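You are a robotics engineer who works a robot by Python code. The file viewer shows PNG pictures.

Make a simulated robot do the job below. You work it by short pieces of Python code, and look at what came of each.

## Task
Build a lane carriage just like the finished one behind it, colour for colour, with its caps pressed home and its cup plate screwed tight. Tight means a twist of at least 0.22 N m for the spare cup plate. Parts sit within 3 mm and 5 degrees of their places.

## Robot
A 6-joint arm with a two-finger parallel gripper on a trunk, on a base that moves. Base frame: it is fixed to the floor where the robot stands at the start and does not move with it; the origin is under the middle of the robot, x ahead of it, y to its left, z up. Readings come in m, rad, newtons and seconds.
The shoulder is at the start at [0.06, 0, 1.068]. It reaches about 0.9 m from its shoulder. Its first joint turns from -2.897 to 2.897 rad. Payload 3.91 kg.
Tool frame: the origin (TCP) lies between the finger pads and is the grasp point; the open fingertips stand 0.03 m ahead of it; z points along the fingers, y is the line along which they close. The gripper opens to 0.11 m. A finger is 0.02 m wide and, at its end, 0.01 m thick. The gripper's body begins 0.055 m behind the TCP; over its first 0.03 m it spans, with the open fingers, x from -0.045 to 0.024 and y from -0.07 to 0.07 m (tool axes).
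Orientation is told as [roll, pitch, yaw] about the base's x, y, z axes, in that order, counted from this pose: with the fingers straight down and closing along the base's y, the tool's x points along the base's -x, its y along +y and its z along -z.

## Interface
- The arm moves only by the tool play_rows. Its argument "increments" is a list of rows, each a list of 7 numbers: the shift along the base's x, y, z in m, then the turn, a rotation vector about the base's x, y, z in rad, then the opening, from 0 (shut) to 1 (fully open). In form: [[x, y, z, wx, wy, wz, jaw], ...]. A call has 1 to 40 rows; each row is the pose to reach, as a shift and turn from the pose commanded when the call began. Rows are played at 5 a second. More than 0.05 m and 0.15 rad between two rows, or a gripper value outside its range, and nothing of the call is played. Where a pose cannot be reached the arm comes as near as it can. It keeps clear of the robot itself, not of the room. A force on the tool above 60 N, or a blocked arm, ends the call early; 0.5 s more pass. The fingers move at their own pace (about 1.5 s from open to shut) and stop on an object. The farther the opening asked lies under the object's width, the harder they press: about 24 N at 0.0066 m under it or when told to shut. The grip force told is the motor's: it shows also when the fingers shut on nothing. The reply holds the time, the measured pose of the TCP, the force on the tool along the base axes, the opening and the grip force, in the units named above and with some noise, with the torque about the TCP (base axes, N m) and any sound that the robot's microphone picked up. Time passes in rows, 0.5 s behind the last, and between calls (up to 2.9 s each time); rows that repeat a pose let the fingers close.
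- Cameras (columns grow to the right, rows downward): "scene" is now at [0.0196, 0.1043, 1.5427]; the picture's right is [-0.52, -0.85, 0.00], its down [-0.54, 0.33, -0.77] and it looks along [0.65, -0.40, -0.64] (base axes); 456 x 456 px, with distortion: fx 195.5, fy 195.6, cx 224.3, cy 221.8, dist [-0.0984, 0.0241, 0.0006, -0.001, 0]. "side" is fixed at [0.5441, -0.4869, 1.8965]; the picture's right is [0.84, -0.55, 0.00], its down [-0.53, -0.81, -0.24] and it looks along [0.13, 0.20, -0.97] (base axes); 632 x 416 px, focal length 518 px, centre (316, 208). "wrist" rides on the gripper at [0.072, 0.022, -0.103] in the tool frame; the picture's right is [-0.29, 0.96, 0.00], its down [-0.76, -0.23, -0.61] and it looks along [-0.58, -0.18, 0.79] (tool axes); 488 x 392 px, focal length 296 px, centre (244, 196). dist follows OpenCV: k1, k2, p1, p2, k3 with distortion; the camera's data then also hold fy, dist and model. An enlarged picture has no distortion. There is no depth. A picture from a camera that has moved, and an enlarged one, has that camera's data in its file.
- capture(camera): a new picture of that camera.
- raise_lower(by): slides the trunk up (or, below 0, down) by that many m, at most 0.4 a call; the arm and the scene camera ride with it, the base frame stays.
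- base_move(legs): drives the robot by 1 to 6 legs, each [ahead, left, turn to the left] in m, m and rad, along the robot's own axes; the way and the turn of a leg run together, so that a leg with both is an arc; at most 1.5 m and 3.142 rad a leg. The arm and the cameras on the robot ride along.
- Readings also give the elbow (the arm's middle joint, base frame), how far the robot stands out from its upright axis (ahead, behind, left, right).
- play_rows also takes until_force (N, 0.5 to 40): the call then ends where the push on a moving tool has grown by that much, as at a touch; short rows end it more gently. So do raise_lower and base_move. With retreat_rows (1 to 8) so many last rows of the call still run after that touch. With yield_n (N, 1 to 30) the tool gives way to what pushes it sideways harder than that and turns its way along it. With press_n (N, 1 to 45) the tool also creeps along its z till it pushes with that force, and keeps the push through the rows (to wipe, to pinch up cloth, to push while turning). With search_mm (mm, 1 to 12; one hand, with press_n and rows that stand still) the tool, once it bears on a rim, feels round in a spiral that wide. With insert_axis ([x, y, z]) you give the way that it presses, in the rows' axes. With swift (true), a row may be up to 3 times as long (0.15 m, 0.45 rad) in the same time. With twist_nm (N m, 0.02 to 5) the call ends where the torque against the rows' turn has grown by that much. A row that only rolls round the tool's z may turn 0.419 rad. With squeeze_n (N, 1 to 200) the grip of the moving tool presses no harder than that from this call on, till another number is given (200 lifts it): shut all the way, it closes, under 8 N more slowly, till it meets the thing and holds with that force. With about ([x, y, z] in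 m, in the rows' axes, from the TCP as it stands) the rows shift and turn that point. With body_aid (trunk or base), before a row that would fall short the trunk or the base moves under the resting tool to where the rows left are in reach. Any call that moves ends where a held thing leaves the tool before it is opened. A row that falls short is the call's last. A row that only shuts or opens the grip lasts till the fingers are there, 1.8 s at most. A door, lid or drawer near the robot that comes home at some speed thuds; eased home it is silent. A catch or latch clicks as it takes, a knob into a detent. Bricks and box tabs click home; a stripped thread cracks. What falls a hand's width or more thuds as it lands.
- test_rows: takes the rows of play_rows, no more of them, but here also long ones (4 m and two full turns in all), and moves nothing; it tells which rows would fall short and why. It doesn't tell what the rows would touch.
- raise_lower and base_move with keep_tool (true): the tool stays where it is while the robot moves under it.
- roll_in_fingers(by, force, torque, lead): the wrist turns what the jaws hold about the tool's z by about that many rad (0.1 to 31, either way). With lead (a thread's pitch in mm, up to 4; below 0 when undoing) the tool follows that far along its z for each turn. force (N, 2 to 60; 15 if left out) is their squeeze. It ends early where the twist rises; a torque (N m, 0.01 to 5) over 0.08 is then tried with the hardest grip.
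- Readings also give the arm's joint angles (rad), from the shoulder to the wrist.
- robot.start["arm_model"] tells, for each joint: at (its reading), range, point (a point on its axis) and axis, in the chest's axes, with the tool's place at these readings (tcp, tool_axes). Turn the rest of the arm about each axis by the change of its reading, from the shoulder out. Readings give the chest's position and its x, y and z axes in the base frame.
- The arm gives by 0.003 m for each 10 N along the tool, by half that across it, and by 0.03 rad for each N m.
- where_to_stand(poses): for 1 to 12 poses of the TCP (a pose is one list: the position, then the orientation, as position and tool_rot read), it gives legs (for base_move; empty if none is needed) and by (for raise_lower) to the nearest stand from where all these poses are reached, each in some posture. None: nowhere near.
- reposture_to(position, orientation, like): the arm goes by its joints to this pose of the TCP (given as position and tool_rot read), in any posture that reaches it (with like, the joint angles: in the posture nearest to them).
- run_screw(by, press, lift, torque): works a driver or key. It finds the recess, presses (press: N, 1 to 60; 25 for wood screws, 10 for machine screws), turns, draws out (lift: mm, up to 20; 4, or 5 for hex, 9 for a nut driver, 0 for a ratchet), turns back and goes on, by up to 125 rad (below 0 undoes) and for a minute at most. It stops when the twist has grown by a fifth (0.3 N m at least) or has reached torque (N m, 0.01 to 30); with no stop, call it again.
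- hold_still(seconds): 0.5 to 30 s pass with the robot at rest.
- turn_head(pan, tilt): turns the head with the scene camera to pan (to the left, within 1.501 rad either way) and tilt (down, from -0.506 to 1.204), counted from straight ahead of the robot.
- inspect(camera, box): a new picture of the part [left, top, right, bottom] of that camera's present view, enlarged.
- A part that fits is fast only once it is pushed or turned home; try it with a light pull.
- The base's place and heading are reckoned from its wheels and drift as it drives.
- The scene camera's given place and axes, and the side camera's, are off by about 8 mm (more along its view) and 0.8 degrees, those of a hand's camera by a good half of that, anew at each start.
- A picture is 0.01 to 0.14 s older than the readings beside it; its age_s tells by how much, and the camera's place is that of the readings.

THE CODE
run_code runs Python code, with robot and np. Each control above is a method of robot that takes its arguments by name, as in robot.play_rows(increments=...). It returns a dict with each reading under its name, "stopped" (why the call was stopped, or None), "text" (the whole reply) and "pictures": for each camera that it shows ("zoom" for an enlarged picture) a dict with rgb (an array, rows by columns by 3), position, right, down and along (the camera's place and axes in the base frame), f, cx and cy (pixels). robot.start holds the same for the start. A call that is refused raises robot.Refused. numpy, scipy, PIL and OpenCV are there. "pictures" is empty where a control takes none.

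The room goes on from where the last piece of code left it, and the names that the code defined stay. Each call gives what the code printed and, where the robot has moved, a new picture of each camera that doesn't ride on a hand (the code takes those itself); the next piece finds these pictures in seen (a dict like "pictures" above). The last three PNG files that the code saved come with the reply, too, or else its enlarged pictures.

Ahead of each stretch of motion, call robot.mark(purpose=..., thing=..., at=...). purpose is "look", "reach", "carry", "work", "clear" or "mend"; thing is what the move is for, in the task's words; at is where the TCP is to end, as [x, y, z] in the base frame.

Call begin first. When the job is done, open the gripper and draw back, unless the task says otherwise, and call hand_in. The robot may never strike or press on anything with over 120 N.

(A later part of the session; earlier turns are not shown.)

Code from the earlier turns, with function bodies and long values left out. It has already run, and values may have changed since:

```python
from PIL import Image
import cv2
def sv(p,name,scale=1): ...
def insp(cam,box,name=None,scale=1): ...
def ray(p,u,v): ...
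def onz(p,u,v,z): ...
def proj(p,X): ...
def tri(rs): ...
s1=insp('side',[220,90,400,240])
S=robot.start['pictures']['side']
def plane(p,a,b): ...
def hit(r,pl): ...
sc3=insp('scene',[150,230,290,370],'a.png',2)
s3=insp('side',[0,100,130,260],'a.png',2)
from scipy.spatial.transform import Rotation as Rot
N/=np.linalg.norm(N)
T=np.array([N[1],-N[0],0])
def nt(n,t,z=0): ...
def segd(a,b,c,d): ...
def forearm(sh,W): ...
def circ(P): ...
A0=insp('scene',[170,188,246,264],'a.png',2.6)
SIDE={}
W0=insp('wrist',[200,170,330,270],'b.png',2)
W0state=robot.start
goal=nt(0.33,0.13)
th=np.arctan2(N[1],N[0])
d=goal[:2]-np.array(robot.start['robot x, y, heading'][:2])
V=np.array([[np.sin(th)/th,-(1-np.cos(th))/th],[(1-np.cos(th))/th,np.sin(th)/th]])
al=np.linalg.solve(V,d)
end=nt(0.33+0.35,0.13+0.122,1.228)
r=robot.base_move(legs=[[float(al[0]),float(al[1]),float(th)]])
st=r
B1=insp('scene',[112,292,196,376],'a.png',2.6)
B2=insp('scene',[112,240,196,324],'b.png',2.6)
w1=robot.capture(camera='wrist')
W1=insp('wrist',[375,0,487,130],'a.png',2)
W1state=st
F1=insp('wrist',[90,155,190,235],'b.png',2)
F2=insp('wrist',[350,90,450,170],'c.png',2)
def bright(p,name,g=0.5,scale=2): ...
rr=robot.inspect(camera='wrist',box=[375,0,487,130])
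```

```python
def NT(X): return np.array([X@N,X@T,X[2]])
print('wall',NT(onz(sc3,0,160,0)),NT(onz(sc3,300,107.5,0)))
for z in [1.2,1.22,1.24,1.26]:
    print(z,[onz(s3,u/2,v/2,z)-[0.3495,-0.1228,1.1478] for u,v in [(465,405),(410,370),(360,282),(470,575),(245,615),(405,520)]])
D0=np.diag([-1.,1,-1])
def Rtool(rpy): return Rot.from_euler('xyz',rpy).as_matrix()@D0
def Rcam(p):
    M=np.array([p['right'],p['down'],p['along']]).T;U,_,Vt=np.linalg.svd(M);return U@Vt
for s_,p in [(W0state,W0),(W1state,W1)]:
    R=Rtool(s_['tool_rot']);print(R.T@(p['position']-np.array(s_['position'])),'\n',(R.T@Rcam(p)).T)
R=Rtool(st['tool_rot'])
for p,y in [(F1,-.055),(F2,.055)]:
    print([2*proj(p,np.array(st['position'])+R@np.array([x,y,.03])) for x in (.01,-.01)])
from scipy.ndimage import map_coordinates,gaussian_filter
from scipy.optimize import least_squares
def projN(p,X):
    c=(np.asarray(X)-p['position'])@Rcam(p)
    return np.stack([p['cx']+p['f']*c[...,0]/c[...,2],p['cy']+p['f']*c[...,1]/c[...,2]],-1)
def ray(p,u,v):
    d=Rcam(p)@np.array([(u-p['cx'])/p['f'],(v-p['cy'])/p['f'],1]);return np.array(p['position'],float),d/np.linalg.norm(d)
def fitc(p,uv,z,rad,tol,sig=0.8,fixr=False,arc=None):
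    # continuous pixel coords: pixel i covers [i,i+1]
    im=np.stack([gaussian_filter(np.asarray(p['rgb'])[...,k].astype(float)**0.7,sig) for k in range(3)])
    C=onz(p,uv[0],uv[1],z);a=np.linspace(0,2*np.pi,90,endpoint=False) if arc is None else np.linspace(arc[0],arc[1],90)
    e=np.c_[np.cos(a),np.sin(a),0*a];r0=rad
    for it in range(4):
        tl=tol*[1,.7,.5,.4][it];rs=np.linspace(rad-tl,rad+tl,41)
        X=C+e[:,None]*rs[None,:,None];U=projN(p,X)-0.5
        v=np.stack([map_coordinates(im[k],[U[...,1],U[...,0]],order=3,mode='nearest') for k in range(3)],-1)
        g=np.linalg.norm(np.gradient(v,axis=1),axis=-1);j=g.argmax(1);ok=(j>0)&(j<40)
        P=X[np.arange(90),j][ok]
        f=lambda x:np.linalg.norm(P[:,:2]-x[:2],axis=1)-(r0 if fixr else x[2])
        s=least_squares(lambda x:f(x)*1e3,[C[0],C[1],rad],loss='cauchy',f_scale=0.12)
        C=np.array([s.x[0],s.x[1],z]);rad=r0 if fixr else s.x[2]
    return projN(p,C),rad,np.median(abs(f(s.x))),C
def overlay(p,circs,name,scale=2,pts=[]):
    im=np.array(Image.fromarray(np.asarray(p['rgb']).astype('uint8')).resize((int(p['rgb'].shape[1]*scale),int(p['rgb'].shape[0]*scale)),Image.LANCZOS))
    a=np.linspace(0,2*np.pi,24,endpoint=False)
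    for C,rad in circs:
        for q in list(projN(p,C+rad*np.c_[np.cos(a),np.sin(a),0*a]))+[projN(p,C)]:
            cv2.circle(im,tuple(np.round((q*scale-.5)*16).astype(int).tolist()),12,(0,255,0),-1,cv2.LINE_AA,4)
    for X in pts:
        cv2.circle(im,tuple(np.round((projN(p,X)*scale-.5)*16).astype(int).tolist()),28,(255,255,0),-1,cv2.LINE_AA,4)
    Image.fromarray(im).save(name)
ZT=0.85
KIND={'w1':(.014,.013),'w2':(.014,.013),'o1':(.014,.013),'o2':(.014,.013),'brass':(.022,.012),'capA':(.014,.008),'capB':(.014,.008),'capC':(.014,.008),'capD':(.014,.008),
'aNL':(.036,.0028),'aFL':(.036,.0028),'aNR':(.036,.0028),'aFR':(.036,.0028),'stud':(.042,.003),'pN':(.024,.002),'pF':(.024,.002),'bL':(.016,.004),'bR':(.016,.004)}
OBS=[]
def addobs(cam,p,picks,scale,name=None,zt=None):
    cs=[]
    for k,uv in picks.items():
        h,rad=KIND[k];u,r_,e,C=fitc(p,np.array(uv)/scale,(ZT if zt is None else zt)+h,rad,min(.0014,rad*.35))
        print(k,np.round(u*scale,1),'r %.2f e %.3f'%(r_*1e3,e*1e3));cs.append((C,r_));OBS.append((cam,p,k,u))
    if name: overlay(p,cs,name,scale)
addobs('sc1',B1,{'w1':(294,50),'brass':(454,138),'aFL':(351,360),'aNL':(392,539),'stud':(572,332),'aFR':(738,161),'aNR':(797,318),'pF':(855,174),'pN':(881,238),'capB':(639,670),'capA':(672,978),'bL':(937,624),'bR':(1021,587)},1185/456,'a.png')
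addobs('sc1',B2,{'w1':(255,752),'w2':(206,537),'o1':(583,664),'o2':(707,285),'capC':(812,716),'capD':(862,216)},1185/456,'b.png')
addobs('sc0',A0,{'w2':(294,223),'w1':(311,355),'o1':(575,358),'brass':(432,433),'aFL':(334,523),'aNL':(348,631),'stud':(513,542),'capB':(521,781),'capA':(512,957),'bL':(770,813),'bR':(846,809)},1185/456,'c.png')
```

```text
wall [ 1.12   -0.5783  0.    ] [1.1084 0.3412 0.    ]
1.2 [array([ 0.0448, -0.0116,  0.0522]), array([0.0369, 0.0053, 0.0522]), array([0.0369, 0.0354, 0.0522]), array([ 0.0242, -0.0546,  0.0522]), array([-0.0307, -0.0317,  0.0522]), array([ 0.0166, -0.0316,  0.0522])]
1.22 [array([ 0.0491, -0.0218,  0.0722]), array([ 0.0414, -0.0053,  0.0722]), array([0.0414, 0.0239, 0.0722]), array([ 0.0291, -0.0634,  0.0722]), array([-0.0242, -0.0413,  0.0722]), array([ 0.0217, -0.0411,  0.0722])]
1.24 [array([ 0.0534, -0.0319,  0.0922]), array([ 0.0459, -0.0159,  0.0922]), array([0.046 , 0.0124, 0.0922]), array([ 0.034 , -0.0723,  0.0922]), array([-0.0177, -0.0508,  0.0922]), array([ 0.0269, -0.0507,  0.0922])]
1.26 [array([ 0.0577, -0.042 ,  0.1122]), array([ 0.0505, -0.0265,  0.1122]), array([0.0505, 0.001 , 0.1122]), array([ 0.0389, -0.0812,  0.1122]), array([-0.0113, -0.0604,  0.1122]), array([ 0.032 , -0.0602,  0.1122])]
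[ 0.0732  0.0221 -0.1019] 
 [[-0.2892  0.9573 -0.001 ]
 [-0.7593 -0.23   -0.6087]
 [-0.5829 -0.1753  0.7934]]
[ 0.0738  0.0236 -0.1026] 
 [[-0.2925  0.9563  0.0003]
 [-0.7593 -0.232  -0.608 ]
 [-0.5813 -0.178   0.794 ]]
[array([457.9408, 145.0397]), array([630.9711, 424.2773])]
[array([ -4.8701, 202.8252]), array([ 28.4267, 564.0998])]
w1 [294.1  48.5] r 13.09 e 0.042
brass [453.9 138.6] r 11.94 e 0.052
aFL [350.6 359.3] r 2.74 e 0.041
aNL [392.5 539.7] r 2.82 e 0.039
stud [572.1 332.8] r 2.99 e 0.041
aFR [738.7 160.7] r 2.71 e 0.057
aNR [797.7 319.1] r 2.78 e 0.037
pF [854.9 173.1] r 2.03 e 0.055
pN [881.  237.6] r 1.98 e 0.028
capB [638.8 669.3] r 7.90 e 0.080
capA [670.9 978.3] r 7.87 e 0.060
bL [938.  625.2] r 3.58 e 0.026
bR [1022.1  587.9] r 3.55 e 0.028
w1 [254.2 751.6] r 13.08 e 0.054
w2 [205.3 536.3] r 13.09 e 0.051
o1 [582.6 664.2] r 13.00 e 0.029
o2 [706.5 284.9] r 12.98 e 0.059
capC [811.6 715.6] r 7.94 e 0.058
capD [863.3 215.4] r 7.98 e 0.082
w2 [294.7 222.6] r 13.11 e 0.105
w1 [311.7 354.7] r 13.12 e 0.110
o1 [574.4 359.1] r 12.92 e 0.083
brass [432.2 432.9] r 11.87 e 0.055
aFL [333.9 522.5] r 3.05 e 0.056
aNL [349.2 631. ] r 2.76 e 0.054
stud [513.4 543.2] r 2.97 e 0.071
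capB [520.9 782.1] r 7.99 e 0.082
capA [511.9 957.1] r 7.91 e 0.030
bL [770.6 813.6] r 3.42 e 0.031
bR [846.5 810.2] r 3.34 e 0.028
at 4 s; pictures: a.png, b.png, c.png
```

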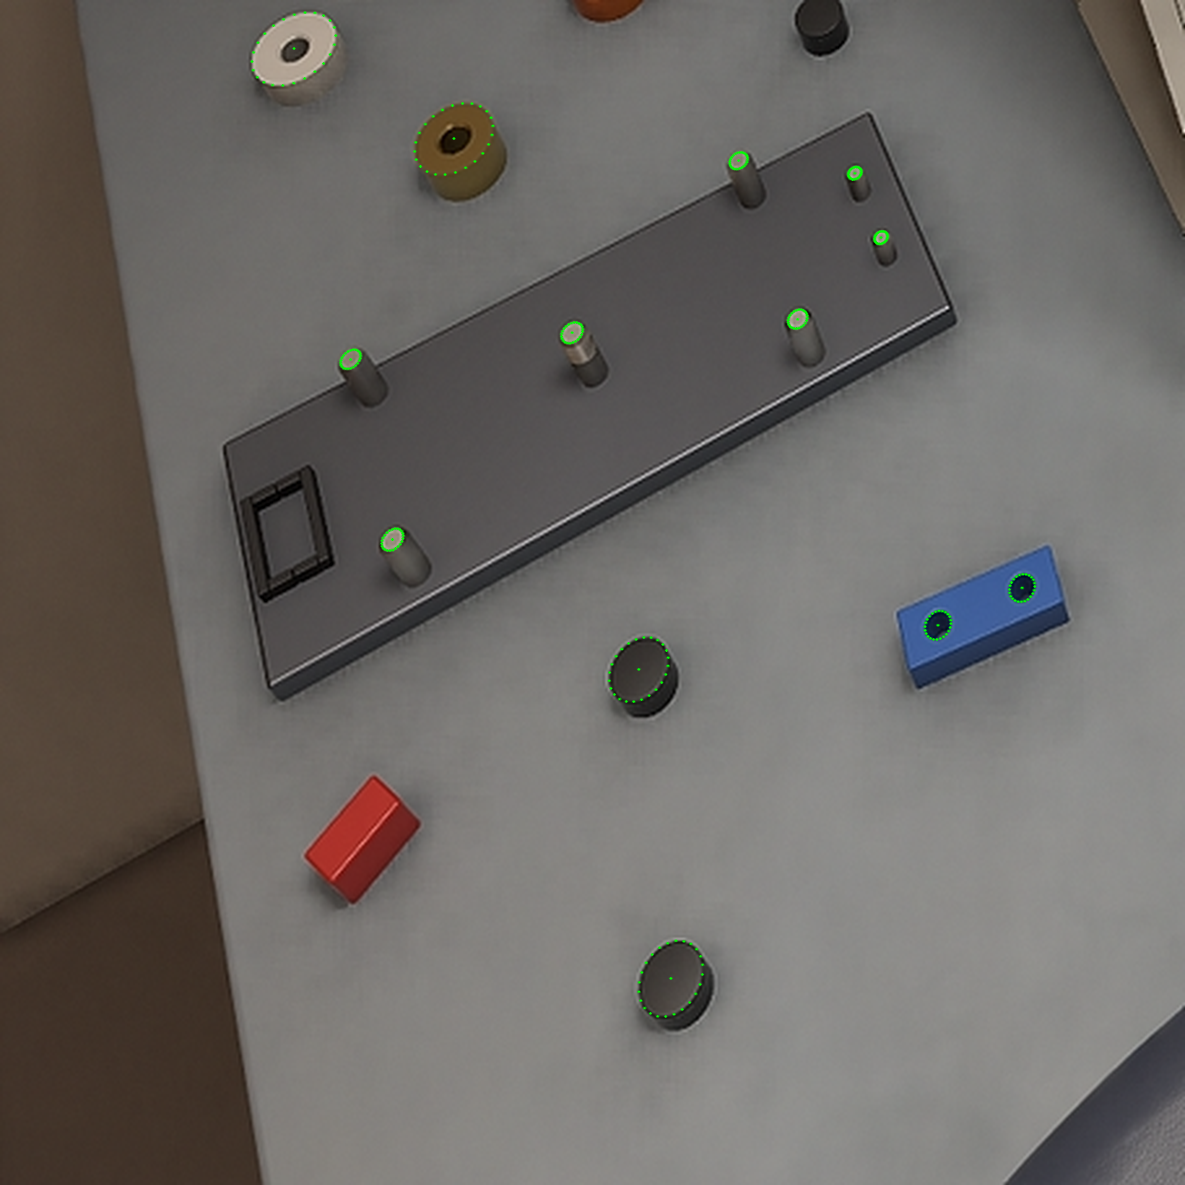

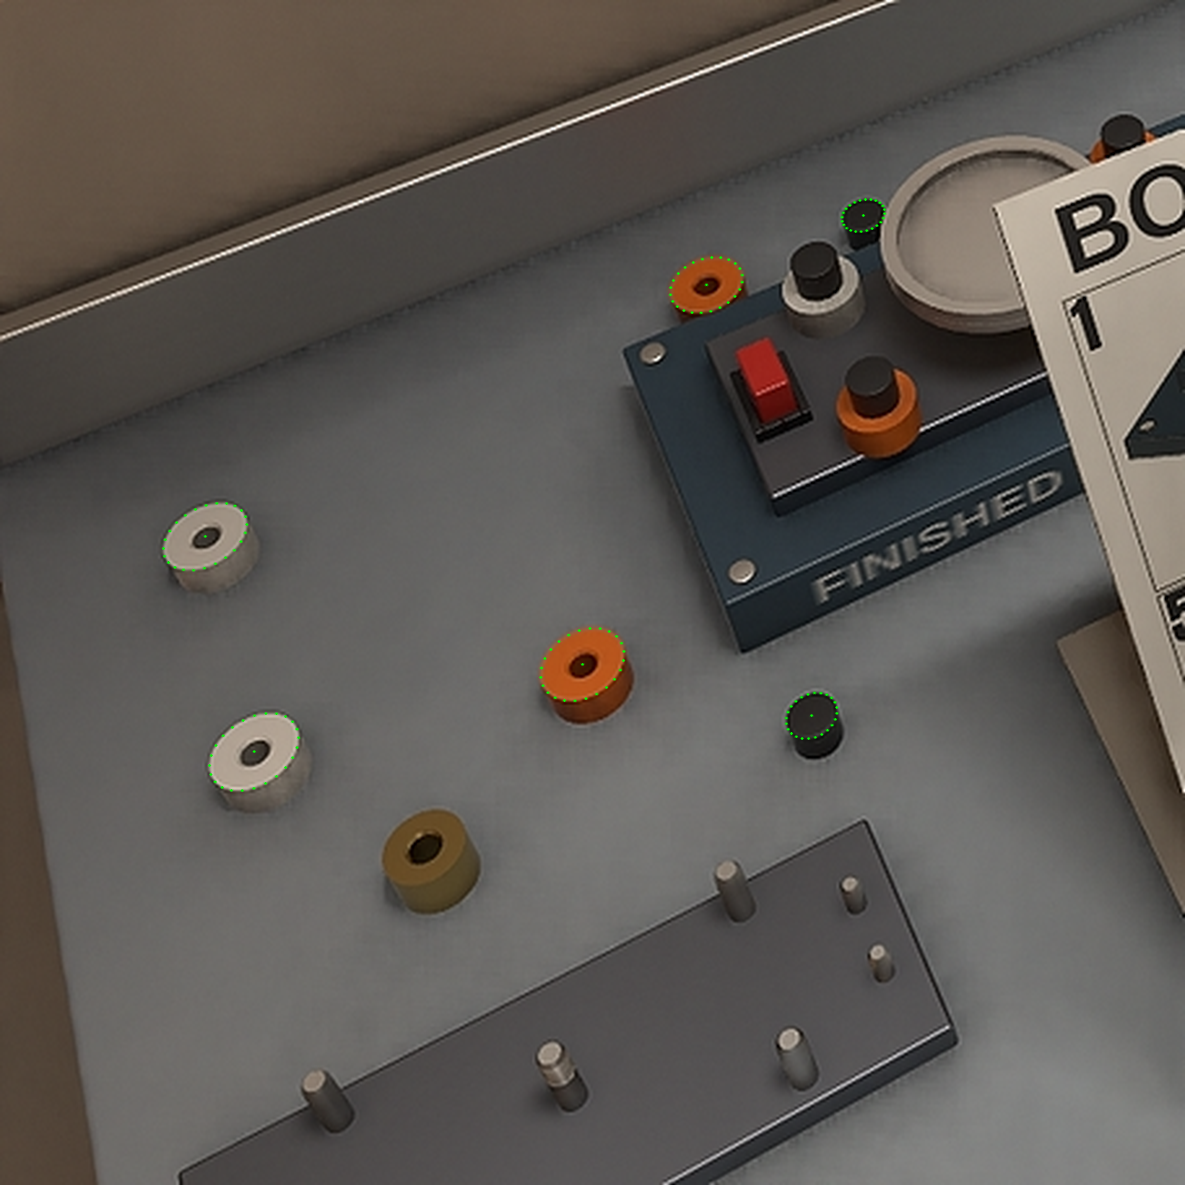

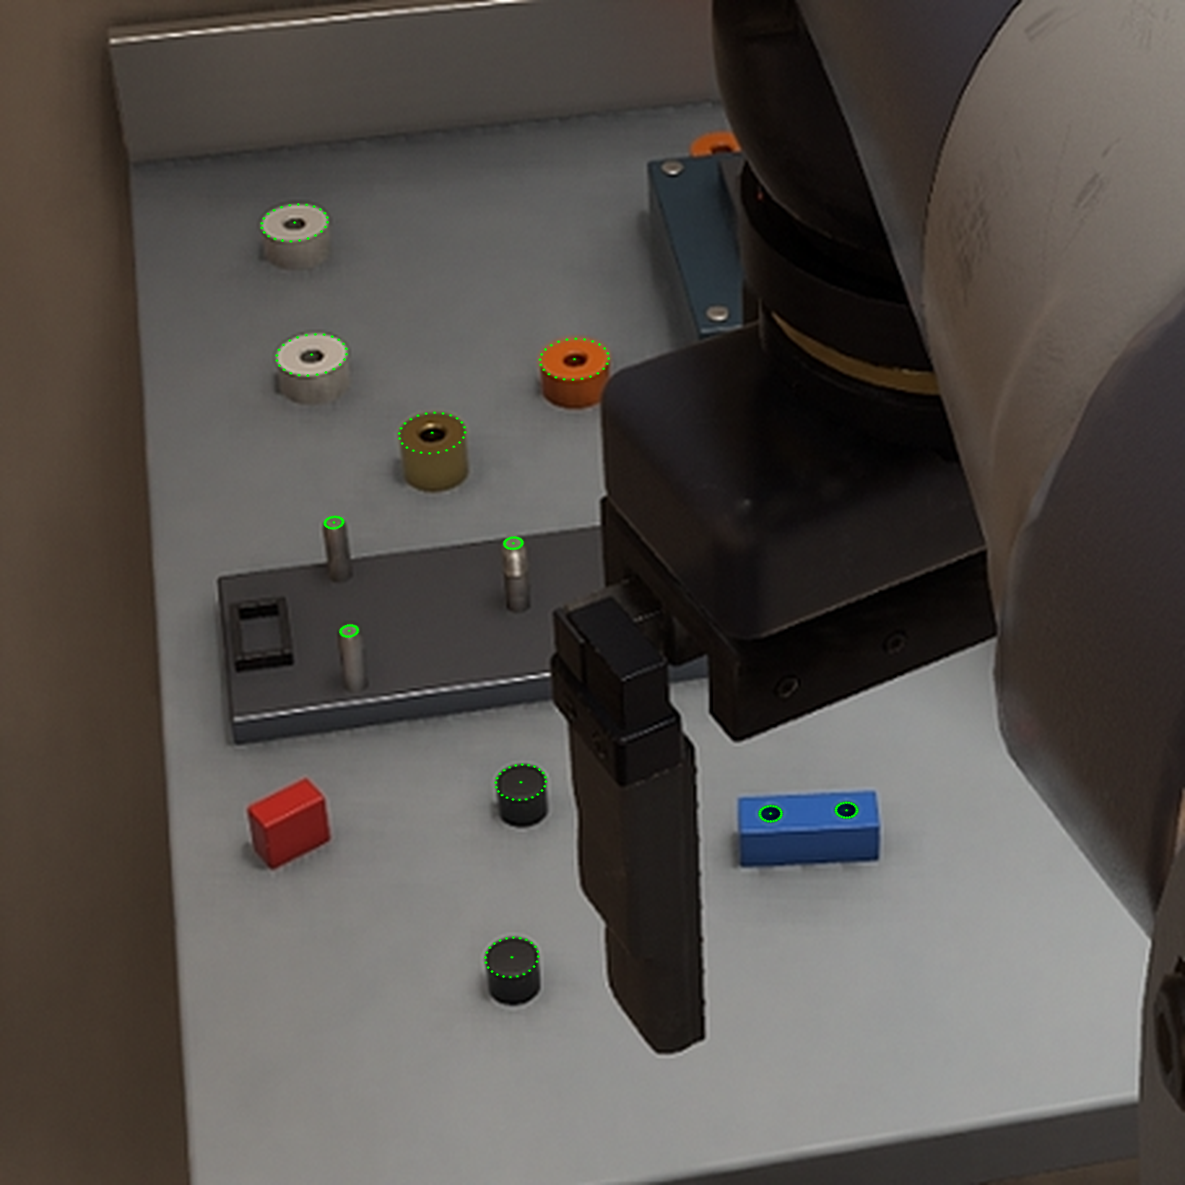

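```python
def conv(pa,uv,pb):
    o,d=ray(pa,*uv);return projN(pb,o+d)
zA=insp('side',[280,115,385,220])
pk={'aNL':(295,166),'aFL':(462,126),'stud':(423,305),'aNR':(382,496),'aFR':(553,454),'pN':(455,580),'pF':(526,562),'brass':(681,208),'w1':(826,65),'o1':(840,344),'capC':(728,546)}
def sel(ks,key): return {k:conv(zA,np.array(pk[k])/1.6,SIDE[key]) for k in ks}
addobs('side',SIDE['near'],{'capA':(217,637),'capB':(645,604)},2)
addobs('side',SIDE['plate_top'],sel(['aNL','aFL','stud'],'plate_top'),1)
addobs('side',SIDE['plate_bot'],{k:2*v for k,v in sel(['aNR','aFR','pN','pF','capC','o1'],'plate_bot').items()},2,'a.png')
d=sel(['brass','w1'],'rollers');d['w2']=conv(S,(423.5,115.7),SIDE['rollers'])
addobs('side',SIDE['rollers'],{k:2*v for k,v in d.items()},2,'b.png')
zB=insp('side',[385,170,490,245])
addobs('side',zB,{'o2':(677,180),'capD':(769,424)},1.6)
addobs('side',SIDE['blue'],{'bL':conv(s1,(208.5,330.5),SIDE['blue']),'bR':conv(s1,(211,362),SIDE['blue'])},1)
addobs('w',W1,{'aNR':(644,120),'stud':(930,173),'pN':(474,238),'pF':(471,345),'aFR':(625,389),'brass':(892,533)},2,'c.png')
FING=[(F1,[.01,-.055,.03],np.array([527,104])/2),(F1,[-.01,-.055,.03],np.array([695,382])/2),(F2,[.01,.055,.03],np.array([144,129])/2),(F2,[-.01,.055,.03],np.array([167,485])/2)]
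MOUNT=[]
def addmount(s_,p):
    R=Rtool(s_['tool_rot']);MOUNT.append((R.T@(p['position']-np.array(s_['position'])),R.T@Rcam(p)))
addmount(W0state,W0);addmount(W1state,W1)
def mount(): return np.mean([m[0] for m in MOUNT],0),Rot.from_matrix([m[1] for m in MOUNT]).mean().as_matrix()
def corr(p,c):
    R=Rcam(p);q=dict(p);R2=R@Rot.from_rotvec(c[3:]).as_matrix()
    q['position']=p['position']+R@c[:3];q['right'],q['down'],q['along']=R2.T;return q
GRP={'w1':'r','w2':'r','o1':'r','o2':'r','brass':'br','capA':'c','capB':'c','capC':'c','capD':'c','aNL':'a','aFL':'a','aNR':'a','aFR':'a','stud':'s','pN':'p','pF':'p','bL':'b','bR':'b'}
CAMS=['side','sc0','sc1','w']
def bundle(verbose=True):
    global CC,PT
    ks=sorted({o[2] for o in OBS});gs=sorted({GRP[k] for k in ks})
    x0=[0]*24
    for k in ks:
        o=[o for o in OBS if o[2]==k][0];x0+=list(onz(o[1],*o[3],ZT+KIND[k][0])[:2])
    for g in gs: x0.append(ZT+[KIND[k][0] for k in ks if GRP[k]==g][0])
    x0+=[0,0]
    mp,mR=mount()
    def un(x): return {c:x[6*i:6*i+6] for i,c in enumerate(CAMS)},{k:np.r_[x[24+2*i:26+2*i],x[24+2*len(ks)+gs.index(GRP[k])]] for i,k in enumerate(ks)}
    def res(x):
        C,P=un(x);out=[];cache={}
        for cam,p,k,u in OBS:
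            if id(p) not in cache: cache[id(p)]=corr(p,C[cam])
            q=cache[id(p)];dep=(P[k]-q['position'])@q['along']
            out+=list((projN(q,P[k])-u)*dep/q['f']/(0.00025 if cam=='w' else 0.0001))
        for p,X,u in FING:
            q=dict(p);q['position']=mp;q['right'],q['down'],q['along']=mR.T;q=corr(q,C['w'])
            X=np.array(X)+[np.sign(X[0])*x[-1],0,x[-2]]
            out+=list((projN(q,X)-u)*.15/q['f']/0.0002)
        out+=[x[-1]/.0005,x[-2]/.0006]
        for c in CAMS: out+=list(C[c][:3]/(.004 if c=='w' else .01))+list(C[c][3:]/(.008 if c=='w' else .015))
        return np.array(out)
    s=least_squares(res,np.array(x0,float),loss='soft_l1',x_scale=0.001)
    CC,PT=un(s.x);rs=res(s.x)
    if verbose:
        for c in CAMS: print(c,CC[c])
        for k in ks: print(k,PT[k],NT(PT[k]))
        print('fing',s.x[-2:],rs[2*len(OBS):2*len(OBS)+2*len(FING)])
    print('big',[(o[0],o[2],np.round(rs[2*i:2*i+2],1)) for i,o in enumerate(OBS) if np.abs(rs[2*i:2*i+2]).max()>1.5],'rms',rs[:2*len(OBS)].std())
bundle()
```

```text
capA [216.8 636.5] r 7.81 e 0.057
capB [644.9 603.4] r 7.77 e 0.080
aNL [116.8 177.2] r 2.79 e 0.019
aFL [275.4 138.8] r 2.79 e 0.019
stud [238. 308.] r 2.97 e 0.023
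aNR [278.7 461.3] r 2.81 e 0.020
aFR [603.3 381. ] r 2.80 e 0.020
pN [416.1 619.8] r 2.03 e 0.015
pF [552.4 585.7] r 2.02 e 0.021
capC [934.7 556.5] r 7.79 e 0.072
o1 [1149.   171.8] r 12.91 e 0.028
brass [243.4 576.9] r 11.86 e 0.029
w1 [519.7 303.9] r 12.92 e 0.024
w2 [1005.   190.3] r 12.91 e 0.028
o2 [676.4 180.5] r 12.89 e 0.028
capD [769.7 424.6] r 7.83 e 0.057
bL [126.8 236. ] r 3.76 e 0.028
bR [133. 304.] r 3.78 e 0.028
aNR [644.7 121.3] r 2.91 e 0.021
stud [930.5 175.5] r 3.06 e 0.023
pN [474.5 239.1] r 2.10 e 0.030
pF [472.8 347. ] r 2.14 e 0.028
aFR [626.6 388.6] r 2.81 e 0.021
brass [893.8 534.4] r 11.71 e 0.042
side [-0.0002 -0.0001 -0.0056 -0.0031  0.0062  0.0041]
sc0 [ 0.0021 -0.002   0.005  -0.0006  0.0012 -0.0071]
sc1 [ 0.0033  0.0034 -0.0006 -0.0002 -0.0033 -0.0096]
w [-0.0046  0.0009  0.0041 -0.0076 -0.0015  0.0066]
aFL [ 0.7858 -0.1668  0.885 ] [ 0.7974 -0.0968  0.885 ]
aFR [ 0.7481 -0.2761  0.885 ] [0.7973 0.0188 0.885 ]
aNL [ 0.7321 -0.1483  0.885 ] [ 0.7407 -0.0969  0.885 ]
aNR [ 0.6945 -0.2576  0.885 ] [0.7405 0.0187 0.885 ]
bL [ 0.6066 -0.2337  0.8649] [0.6496 0.0245 0.8649]
bR [ 0.5956 -0.2549  0.8649] [0.6461 0.0482 0.8649]
brass [ 0.8349 -0.2253  0.8672] [ 0.8628 -0.0574  0.8672]
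capA [ 0.5972 -0.1382  0.8619] [ 0.6097 -0.0627  0.8619]
capB [ 0.6626 -0.1741  0.8619] [ 0.6833 -0.05    0.8619]
capC [ 0.7828 -0.3288  0.8619] [0.8471 0.0574 0.8619]
capD [ 0.934  -0.4706  0.8619] [1.0361 0.1425 0.8619]
o1 [ 0.8534 -0.2925  0.8632] [0.9021 0.0002 0.8632]
o2 [ 0.9509 -0.4118  0.8632] [1.0331 0.0815 0.8632]
pF [ 0.7229 -0.299   0.8742] [0.7808 0.0487 0.8742]
pN [ 0.7002 -0.2912  0.8742] [0.7568 0.0486 0.8742]
stud [ 0.7402 -0.2122  0.8891] [ 0.769  -0.0391  0.8891]
w1 [ 0.9065 -0.209   0.8632] [ 0.9253 -0.096   0.8632]
w2 [ 0.9917 -0.239   0.8632] [ 1.0156 -0.0952  0.8632]
fing [-0.     -0.0005] [ 0.1284  0.3953 -0.0885 -0.4676  0.0792 -0.5208 -0.1765  0.6431]
big [] rms 0.3341316889090862
at 4 s; pictures: a.png, b.png, c.png
```

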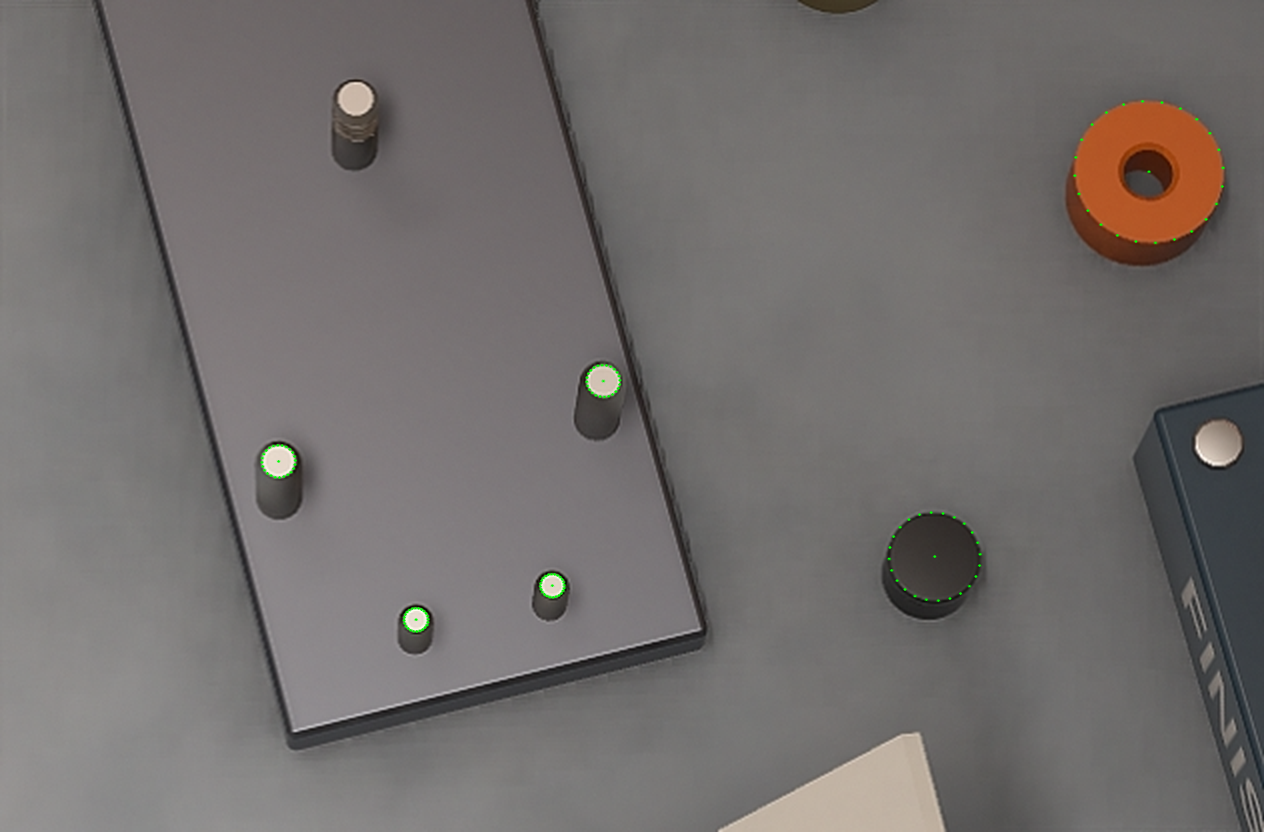

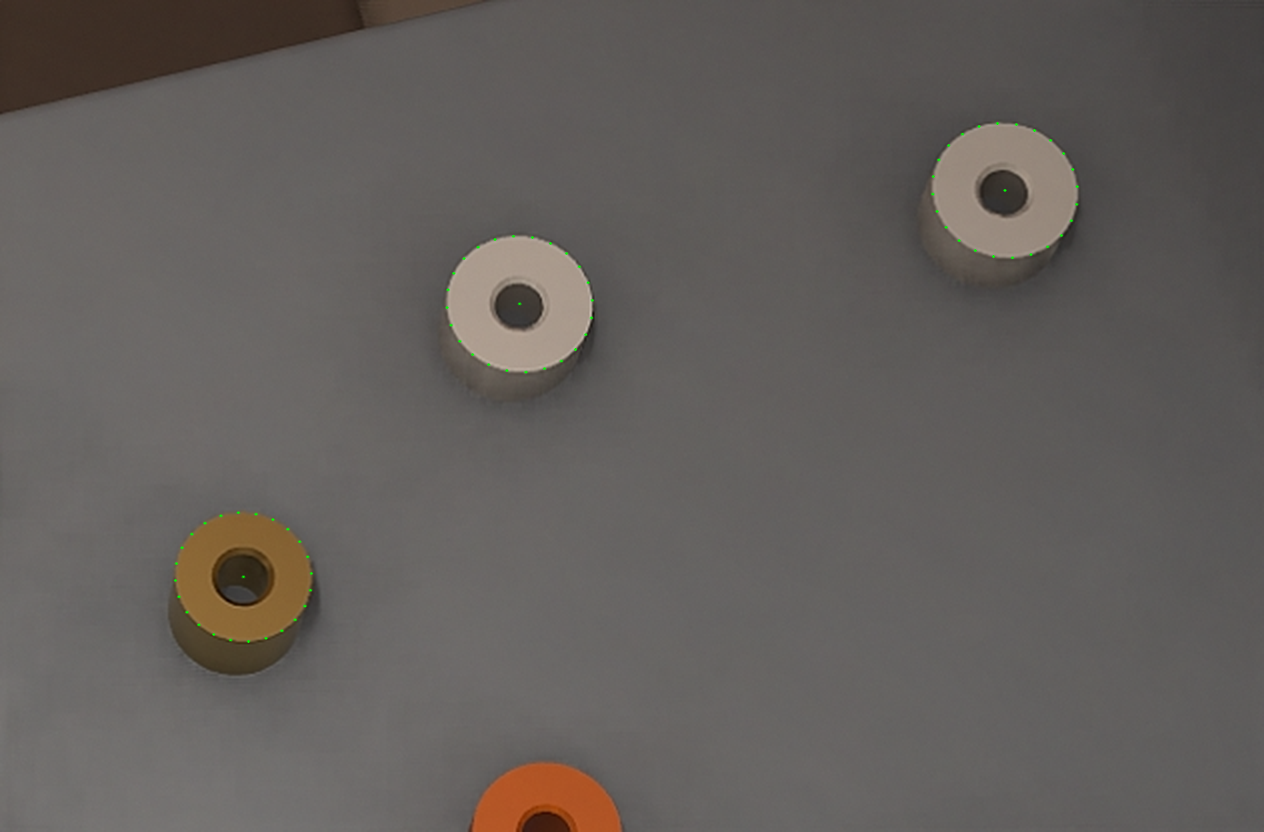

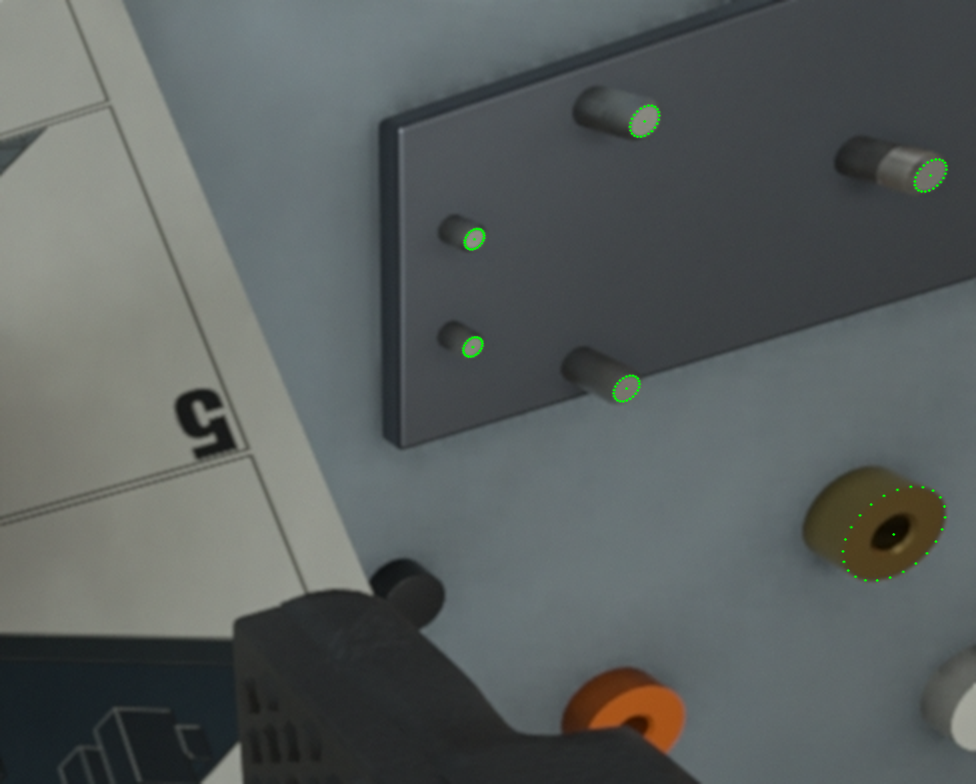

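```python
sB=1185/456
def rs_(cam,p,uv,s): return ray(corr(p,CC[cam]),uv[0]/s,uv[1]/s)
def t2(name,*a):
    X,e=tri([rs_(*x) for x in a]);print(name,X,NT(X),np.round(np.array(e)*1e3,2));return X
def measure_extra():
    global RED,SOCK
    t2('plate NL top',('side',SIDE['near'],(800,85),2),('sc1',B1,(271,686),sB),('sc0',A0,(234,719),sB))
    t2('plate NR top',('side',SIDE['plate_bot'],(291,732),2),('sc1',B1,(948,307),sB))
    t2('plate NR bot',('side',SIDE['plate_bot'],(291,751),2),('sc1',B1,(957,321),sB))
    RED=[t2('red1',('side',SIDE['near'],(479,183),2),('sc1',B1,(304,856),sB),('sc0',A0,(248,808),sB)),
     t2('red2',('side',SIDE['near'],(528,144),2),('sc1',B1,(374,775),sB),('sc0',A0,(308,780),sB)),
     t2('red3',('side',SIDE['near'],(604,231),2),('sc1',B1,(396,798),sB),('sc0',A0,(327,794),sB)),
     t2('red4',('side',SIDE['near'],(555,268),2),('sc1',B1,(328,878),sB),('sc0',A0,(267,823),sB))]
measure_extra()
print(onz(corr(SIDE['near'],CC['side']),479/2,183/2,.87),onz(corr(B1,CC['sc1']),304/sB,856/sB,.87))
t2('fin capNL',('side',zB,(291,369),1.6),('sc1',B2,(870,376),sB))
t2('fin capFL',('side',zB,(537,308),1.6),('sc1',B2,(814,260),sB))
t2('fin plate NL',('side',zB,(185,237),1.6),('sc1',B2,(774,497),sB))
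t2('fin plinth NL',('side',zB,(50,170),1.6),('sc1',B2,(727,603),sB))
t2('fin plinth FL',('side',zB,(539,50),1.6),('sc1',B2,(624,350),sB))
t2('fin red',('side',zB,(368,222),1.6),('sc1',B2,(762,365),sB))
t2('sheet TL',('side',SIDE['plate_bot'],(905,734),2),('sc1',B2,(996,210),sB))
zC=insp('side',[390,200,495,269])
for zz in [0.915,0.92,0.925]:
    print(zz,fitc(corr(zC,CC['side']),conv(S,(437.5,236),zC),zz,0.0385,.002)[1:],fitc(corr(B2,CC['sc1']),projN(corr(B2,CC['sc1']),onz(corr(S,CC['side']),437.5,236,zz)),zz,0.0385,.002,arc=(-0.6,2.6))[1:])
```

```text
plate NL top [ 0.7376 -0.1073  0.8611] [ 0.7326 -0.1375  0.8611] [0.15 0.27 0.17]
plate NR top [ 0.6736 -0.2933  0.8615] [0.7323 0.0593 0.8615] [0.24 0.24]
plate NR bot [ 0.6729 -0.2943  0.8512] [0.732  0.0604 0.8512] [0.12 0.12]
red1 [ 0.6825 -0.0938  0.8754] [ 0.676  -0.1324  0.8754] [5.26 3.81 2.64]
red2 [ 0.6839 -0.1086  0.8845] [ 0.6822 -0.1189  0.8845] [9.4  6.29 5.95]
red3 [ 0.6892 -0.1155  0.8635] [ 0.6894 -0.1141  0.8635] [4.89 3.13 3.27]
red4 [ 0.6876 -0.1004  0.8544] [ 0.6831 -0.1278  0.8544] [9.93 6.99 5.25]
[ 0.6789 -0.0952  0.87  ] [ 0.6893 -0.093   0.87  ]
fin capNL [ 0.8323 -0.4036  0.9185] [0.9182 0.1122 0.9185] [0.1 0.1]
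fin capFL [ 0.8857 -0.4223  0.9187] [0.9748 0.1126 0.9187] [0.08 0.08]
fin plate NL [ 0.8386 -0.3629  0.8901] [0.9109 0.0716 0.8901] [0.14 0.14]
fin plinth NL [ 0.8248 -0.3316  0.88  ] [0.8877 0.0464 0.88  ] [0.17 0.17]
fin plinth FL [ 0.9373 -0.3702  0.8779] [1.0067 0.0466 0.8779] [0.19 0.19]
fin red [ 0.868  -0.3854  0.9126] [0.9461 0.0834 0.9126] [0.26 0.26]
sheet TL [ 0.7081 -0.3846  1.1131] [0.7946 0.1344 1.1131] [0.17 0.17]
0.915 (np.float64(0.040042883346058156), np.float64(3.964353739517937e-05), array([ 0.8452, -0.4673,  0.915 ])) (np.float64(0.03937405262576214), np.float64(0.0001223591974479736), array([ 0.8452, -0.4705,  0.915 ]))
0.92 (np.float64(0.03984005667760785), np.float64(4.026465372790333e-05), array([ 0.8437, -0.4674,  0.92  ])) (np.float64(0.03908787368670676), np.float64(0.00011909882927738438), array([ 0.8415, -0.4682,  0.92  ]))
0.925 (np.float64(0.03963613580119743), np.float64(3.96021278559755e-05), array([ 0.8422, -0.4675,  0.925 ])) (np.float64(0.03872427220628034), np.float64(0.00024641017134505866), array([ 0.84  , -0.4701,  0.925 ]))
at 4 s; pictures: 048_zoom.png
```

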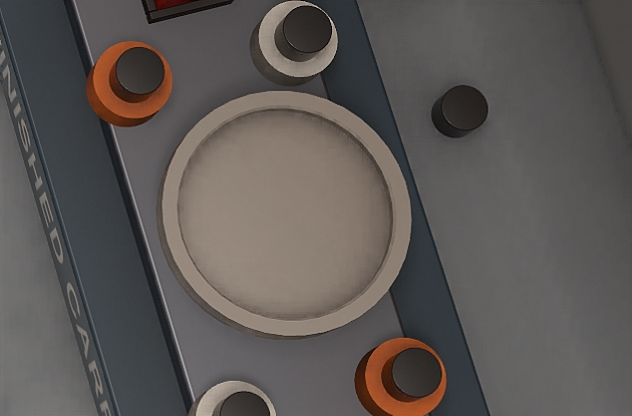

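```python
def measure_red():
    return [t2('red1',('side',SIDE['near'],(528,144),2),('sc1',B1,(304,856),sB),('sc0',A0,(248,808),sB)),
     t2('red2',('side',SIDE['near'],(604,231),2),('sc1',B1,(374,775),sB),('sc0',A0,(308,780),sB)),
     t2('red3',('side',SIDE['near'],(555,268),2),('sc1',B1,(396,798),sB),('sc0',A0,(327,794),sB)),
     t2('red4',('side',SIDE['near'],(479,183),2),('sc1',B1,(328,878),sB),('sc0',A0,(267,823),sB))]
RED=measure_red()
t2('red bottom',('side',SIDE['near'],(564,305),2),('sc1',B1,(421,823),sB),('sc0',A0,(330,835),sB))
t2('sock NL',('side',SIDE['near'],(922,55),2),('sc1',B1,(260,597),sB))
t2('sock FL',('side',SIDE['near'],(1079,17),2),('sc1',B1,(239,500),sB))
t2('sock FR',('side',SIDE['near'],(1105,113),2),('sc1',B1,(309,465),sB))
t2('sock NR',('side',SIDE['near'],(947,152),2),('sc1',B1,(331,560),sB))
B3=insp('scene',[145,235,221,311])
q=corr(B3,CC['sc1']);cs=[]
for zz in [0.928,0.931,0.934]:
    a=fitc(corr(zC,CC['side']),conv(S,(437.5,236),zC),zz,0.0395,.002);b=fitc(q,projN(q,a[3]),zz,0.0395,.002,arc=(-0.6,2.6));print(zz,a[1:],b[1:])
    if zz==.931: cs.append((b[3],b[1]))
overlay(q,cs,'a.png',2.6)
for zz in [0.865,0.872]:
    a=fitc(corr(SIDE['cup'],CC['side']),conv(S,(460.3,340),SIDE['cup']),zz,0.0395,.002);print(a[1:],NT(a[3]))
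bright(B3,'b.png',0.5,2.6)
```

```text
red1 [ 0.6901 -0.0931  0.8684] [ 0.683  -0.1356  0.8684] [0.07 0.19 0.16]
red2 [ 0.6927 -0.1143  0.868 ] [ 0.6923 -0.1163  0.868 ] [0.16 0.21 0.33]
red3 [ 0.6818 -0.1158  0.8704] [ 0.6825 -0.1113  0.8704] [0.3  0.95 0.66]
red4 [ 0.6792 -0.095   0.8705] [ 0.6733 -0.1302  0.8705] [0.52 0.8  0.28]
red bottom [ 0.6816 -0.1157  0.8515] [ 0.6823 -0.1114  0.8515] [0.28 0.44 0.47]
sock NL [ 0.7577 -0.1166  0.8663] [ 0.7546 -0.1352  0.8663] [0.22 0.22]
sock FL [ 0.7849 -0.1261  0.8678] [ 0.7834 -0.135   0.8678] [0.2 0.2]
sock FR [ 0.7787 -0.1438  0.8672] [ 0.7833 -0.1163  0.8672] [0.02 0.02]
sock NR [ 0.7515 -0.1343  0.8659] [ 0.7544 -0.1164  0.8659] [0.25 0.25]
0.928 (np.float64(0.03951517402897475), np.float64(4.01454478695315e-05), array([ 0.8412, -0.4675,  0.928 ])) (np.float64(0.0395932901211627), np.float64(4.195895529473734e-05), array([ 0.8432, -0.4695,  0.928 ]))
0.931 (np.float64(0.03939373452815498), np.float64(3.964353370419435e-05), array([ 0.8403, -0.4676,  0.931 ])) (np.float64(0.03942288511326959), np.float64(4.074805459754541e-05), array([ 0.841 , -0.4681,  0.931 ]))
0.934 (np.float64(0.03927189582689441), np.float64(3.9994534822122146e-05), array([ 0.8394, -0.4677,  0.934 ])) (np.float64(0.03925228895410624), np.float64(4.128872476739584e-05), array([ 0.8387, -0.4667,  0.934 ]))
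(np.float64(0.03962460121994897), np.float64(3.969728318271859e-05), array([ 0.774 , -0.6566,  0.865 ])) [0.945  0.3704 0.865 ]
(np.float64(0.03935694842897779), np.float64(3.92481886347662e-05), array([ 0.7725, -0.6555,  0.872 ])) [0.9432 0.3698 0.872 ]
at 4 s; pictures: a.png, b.png
```

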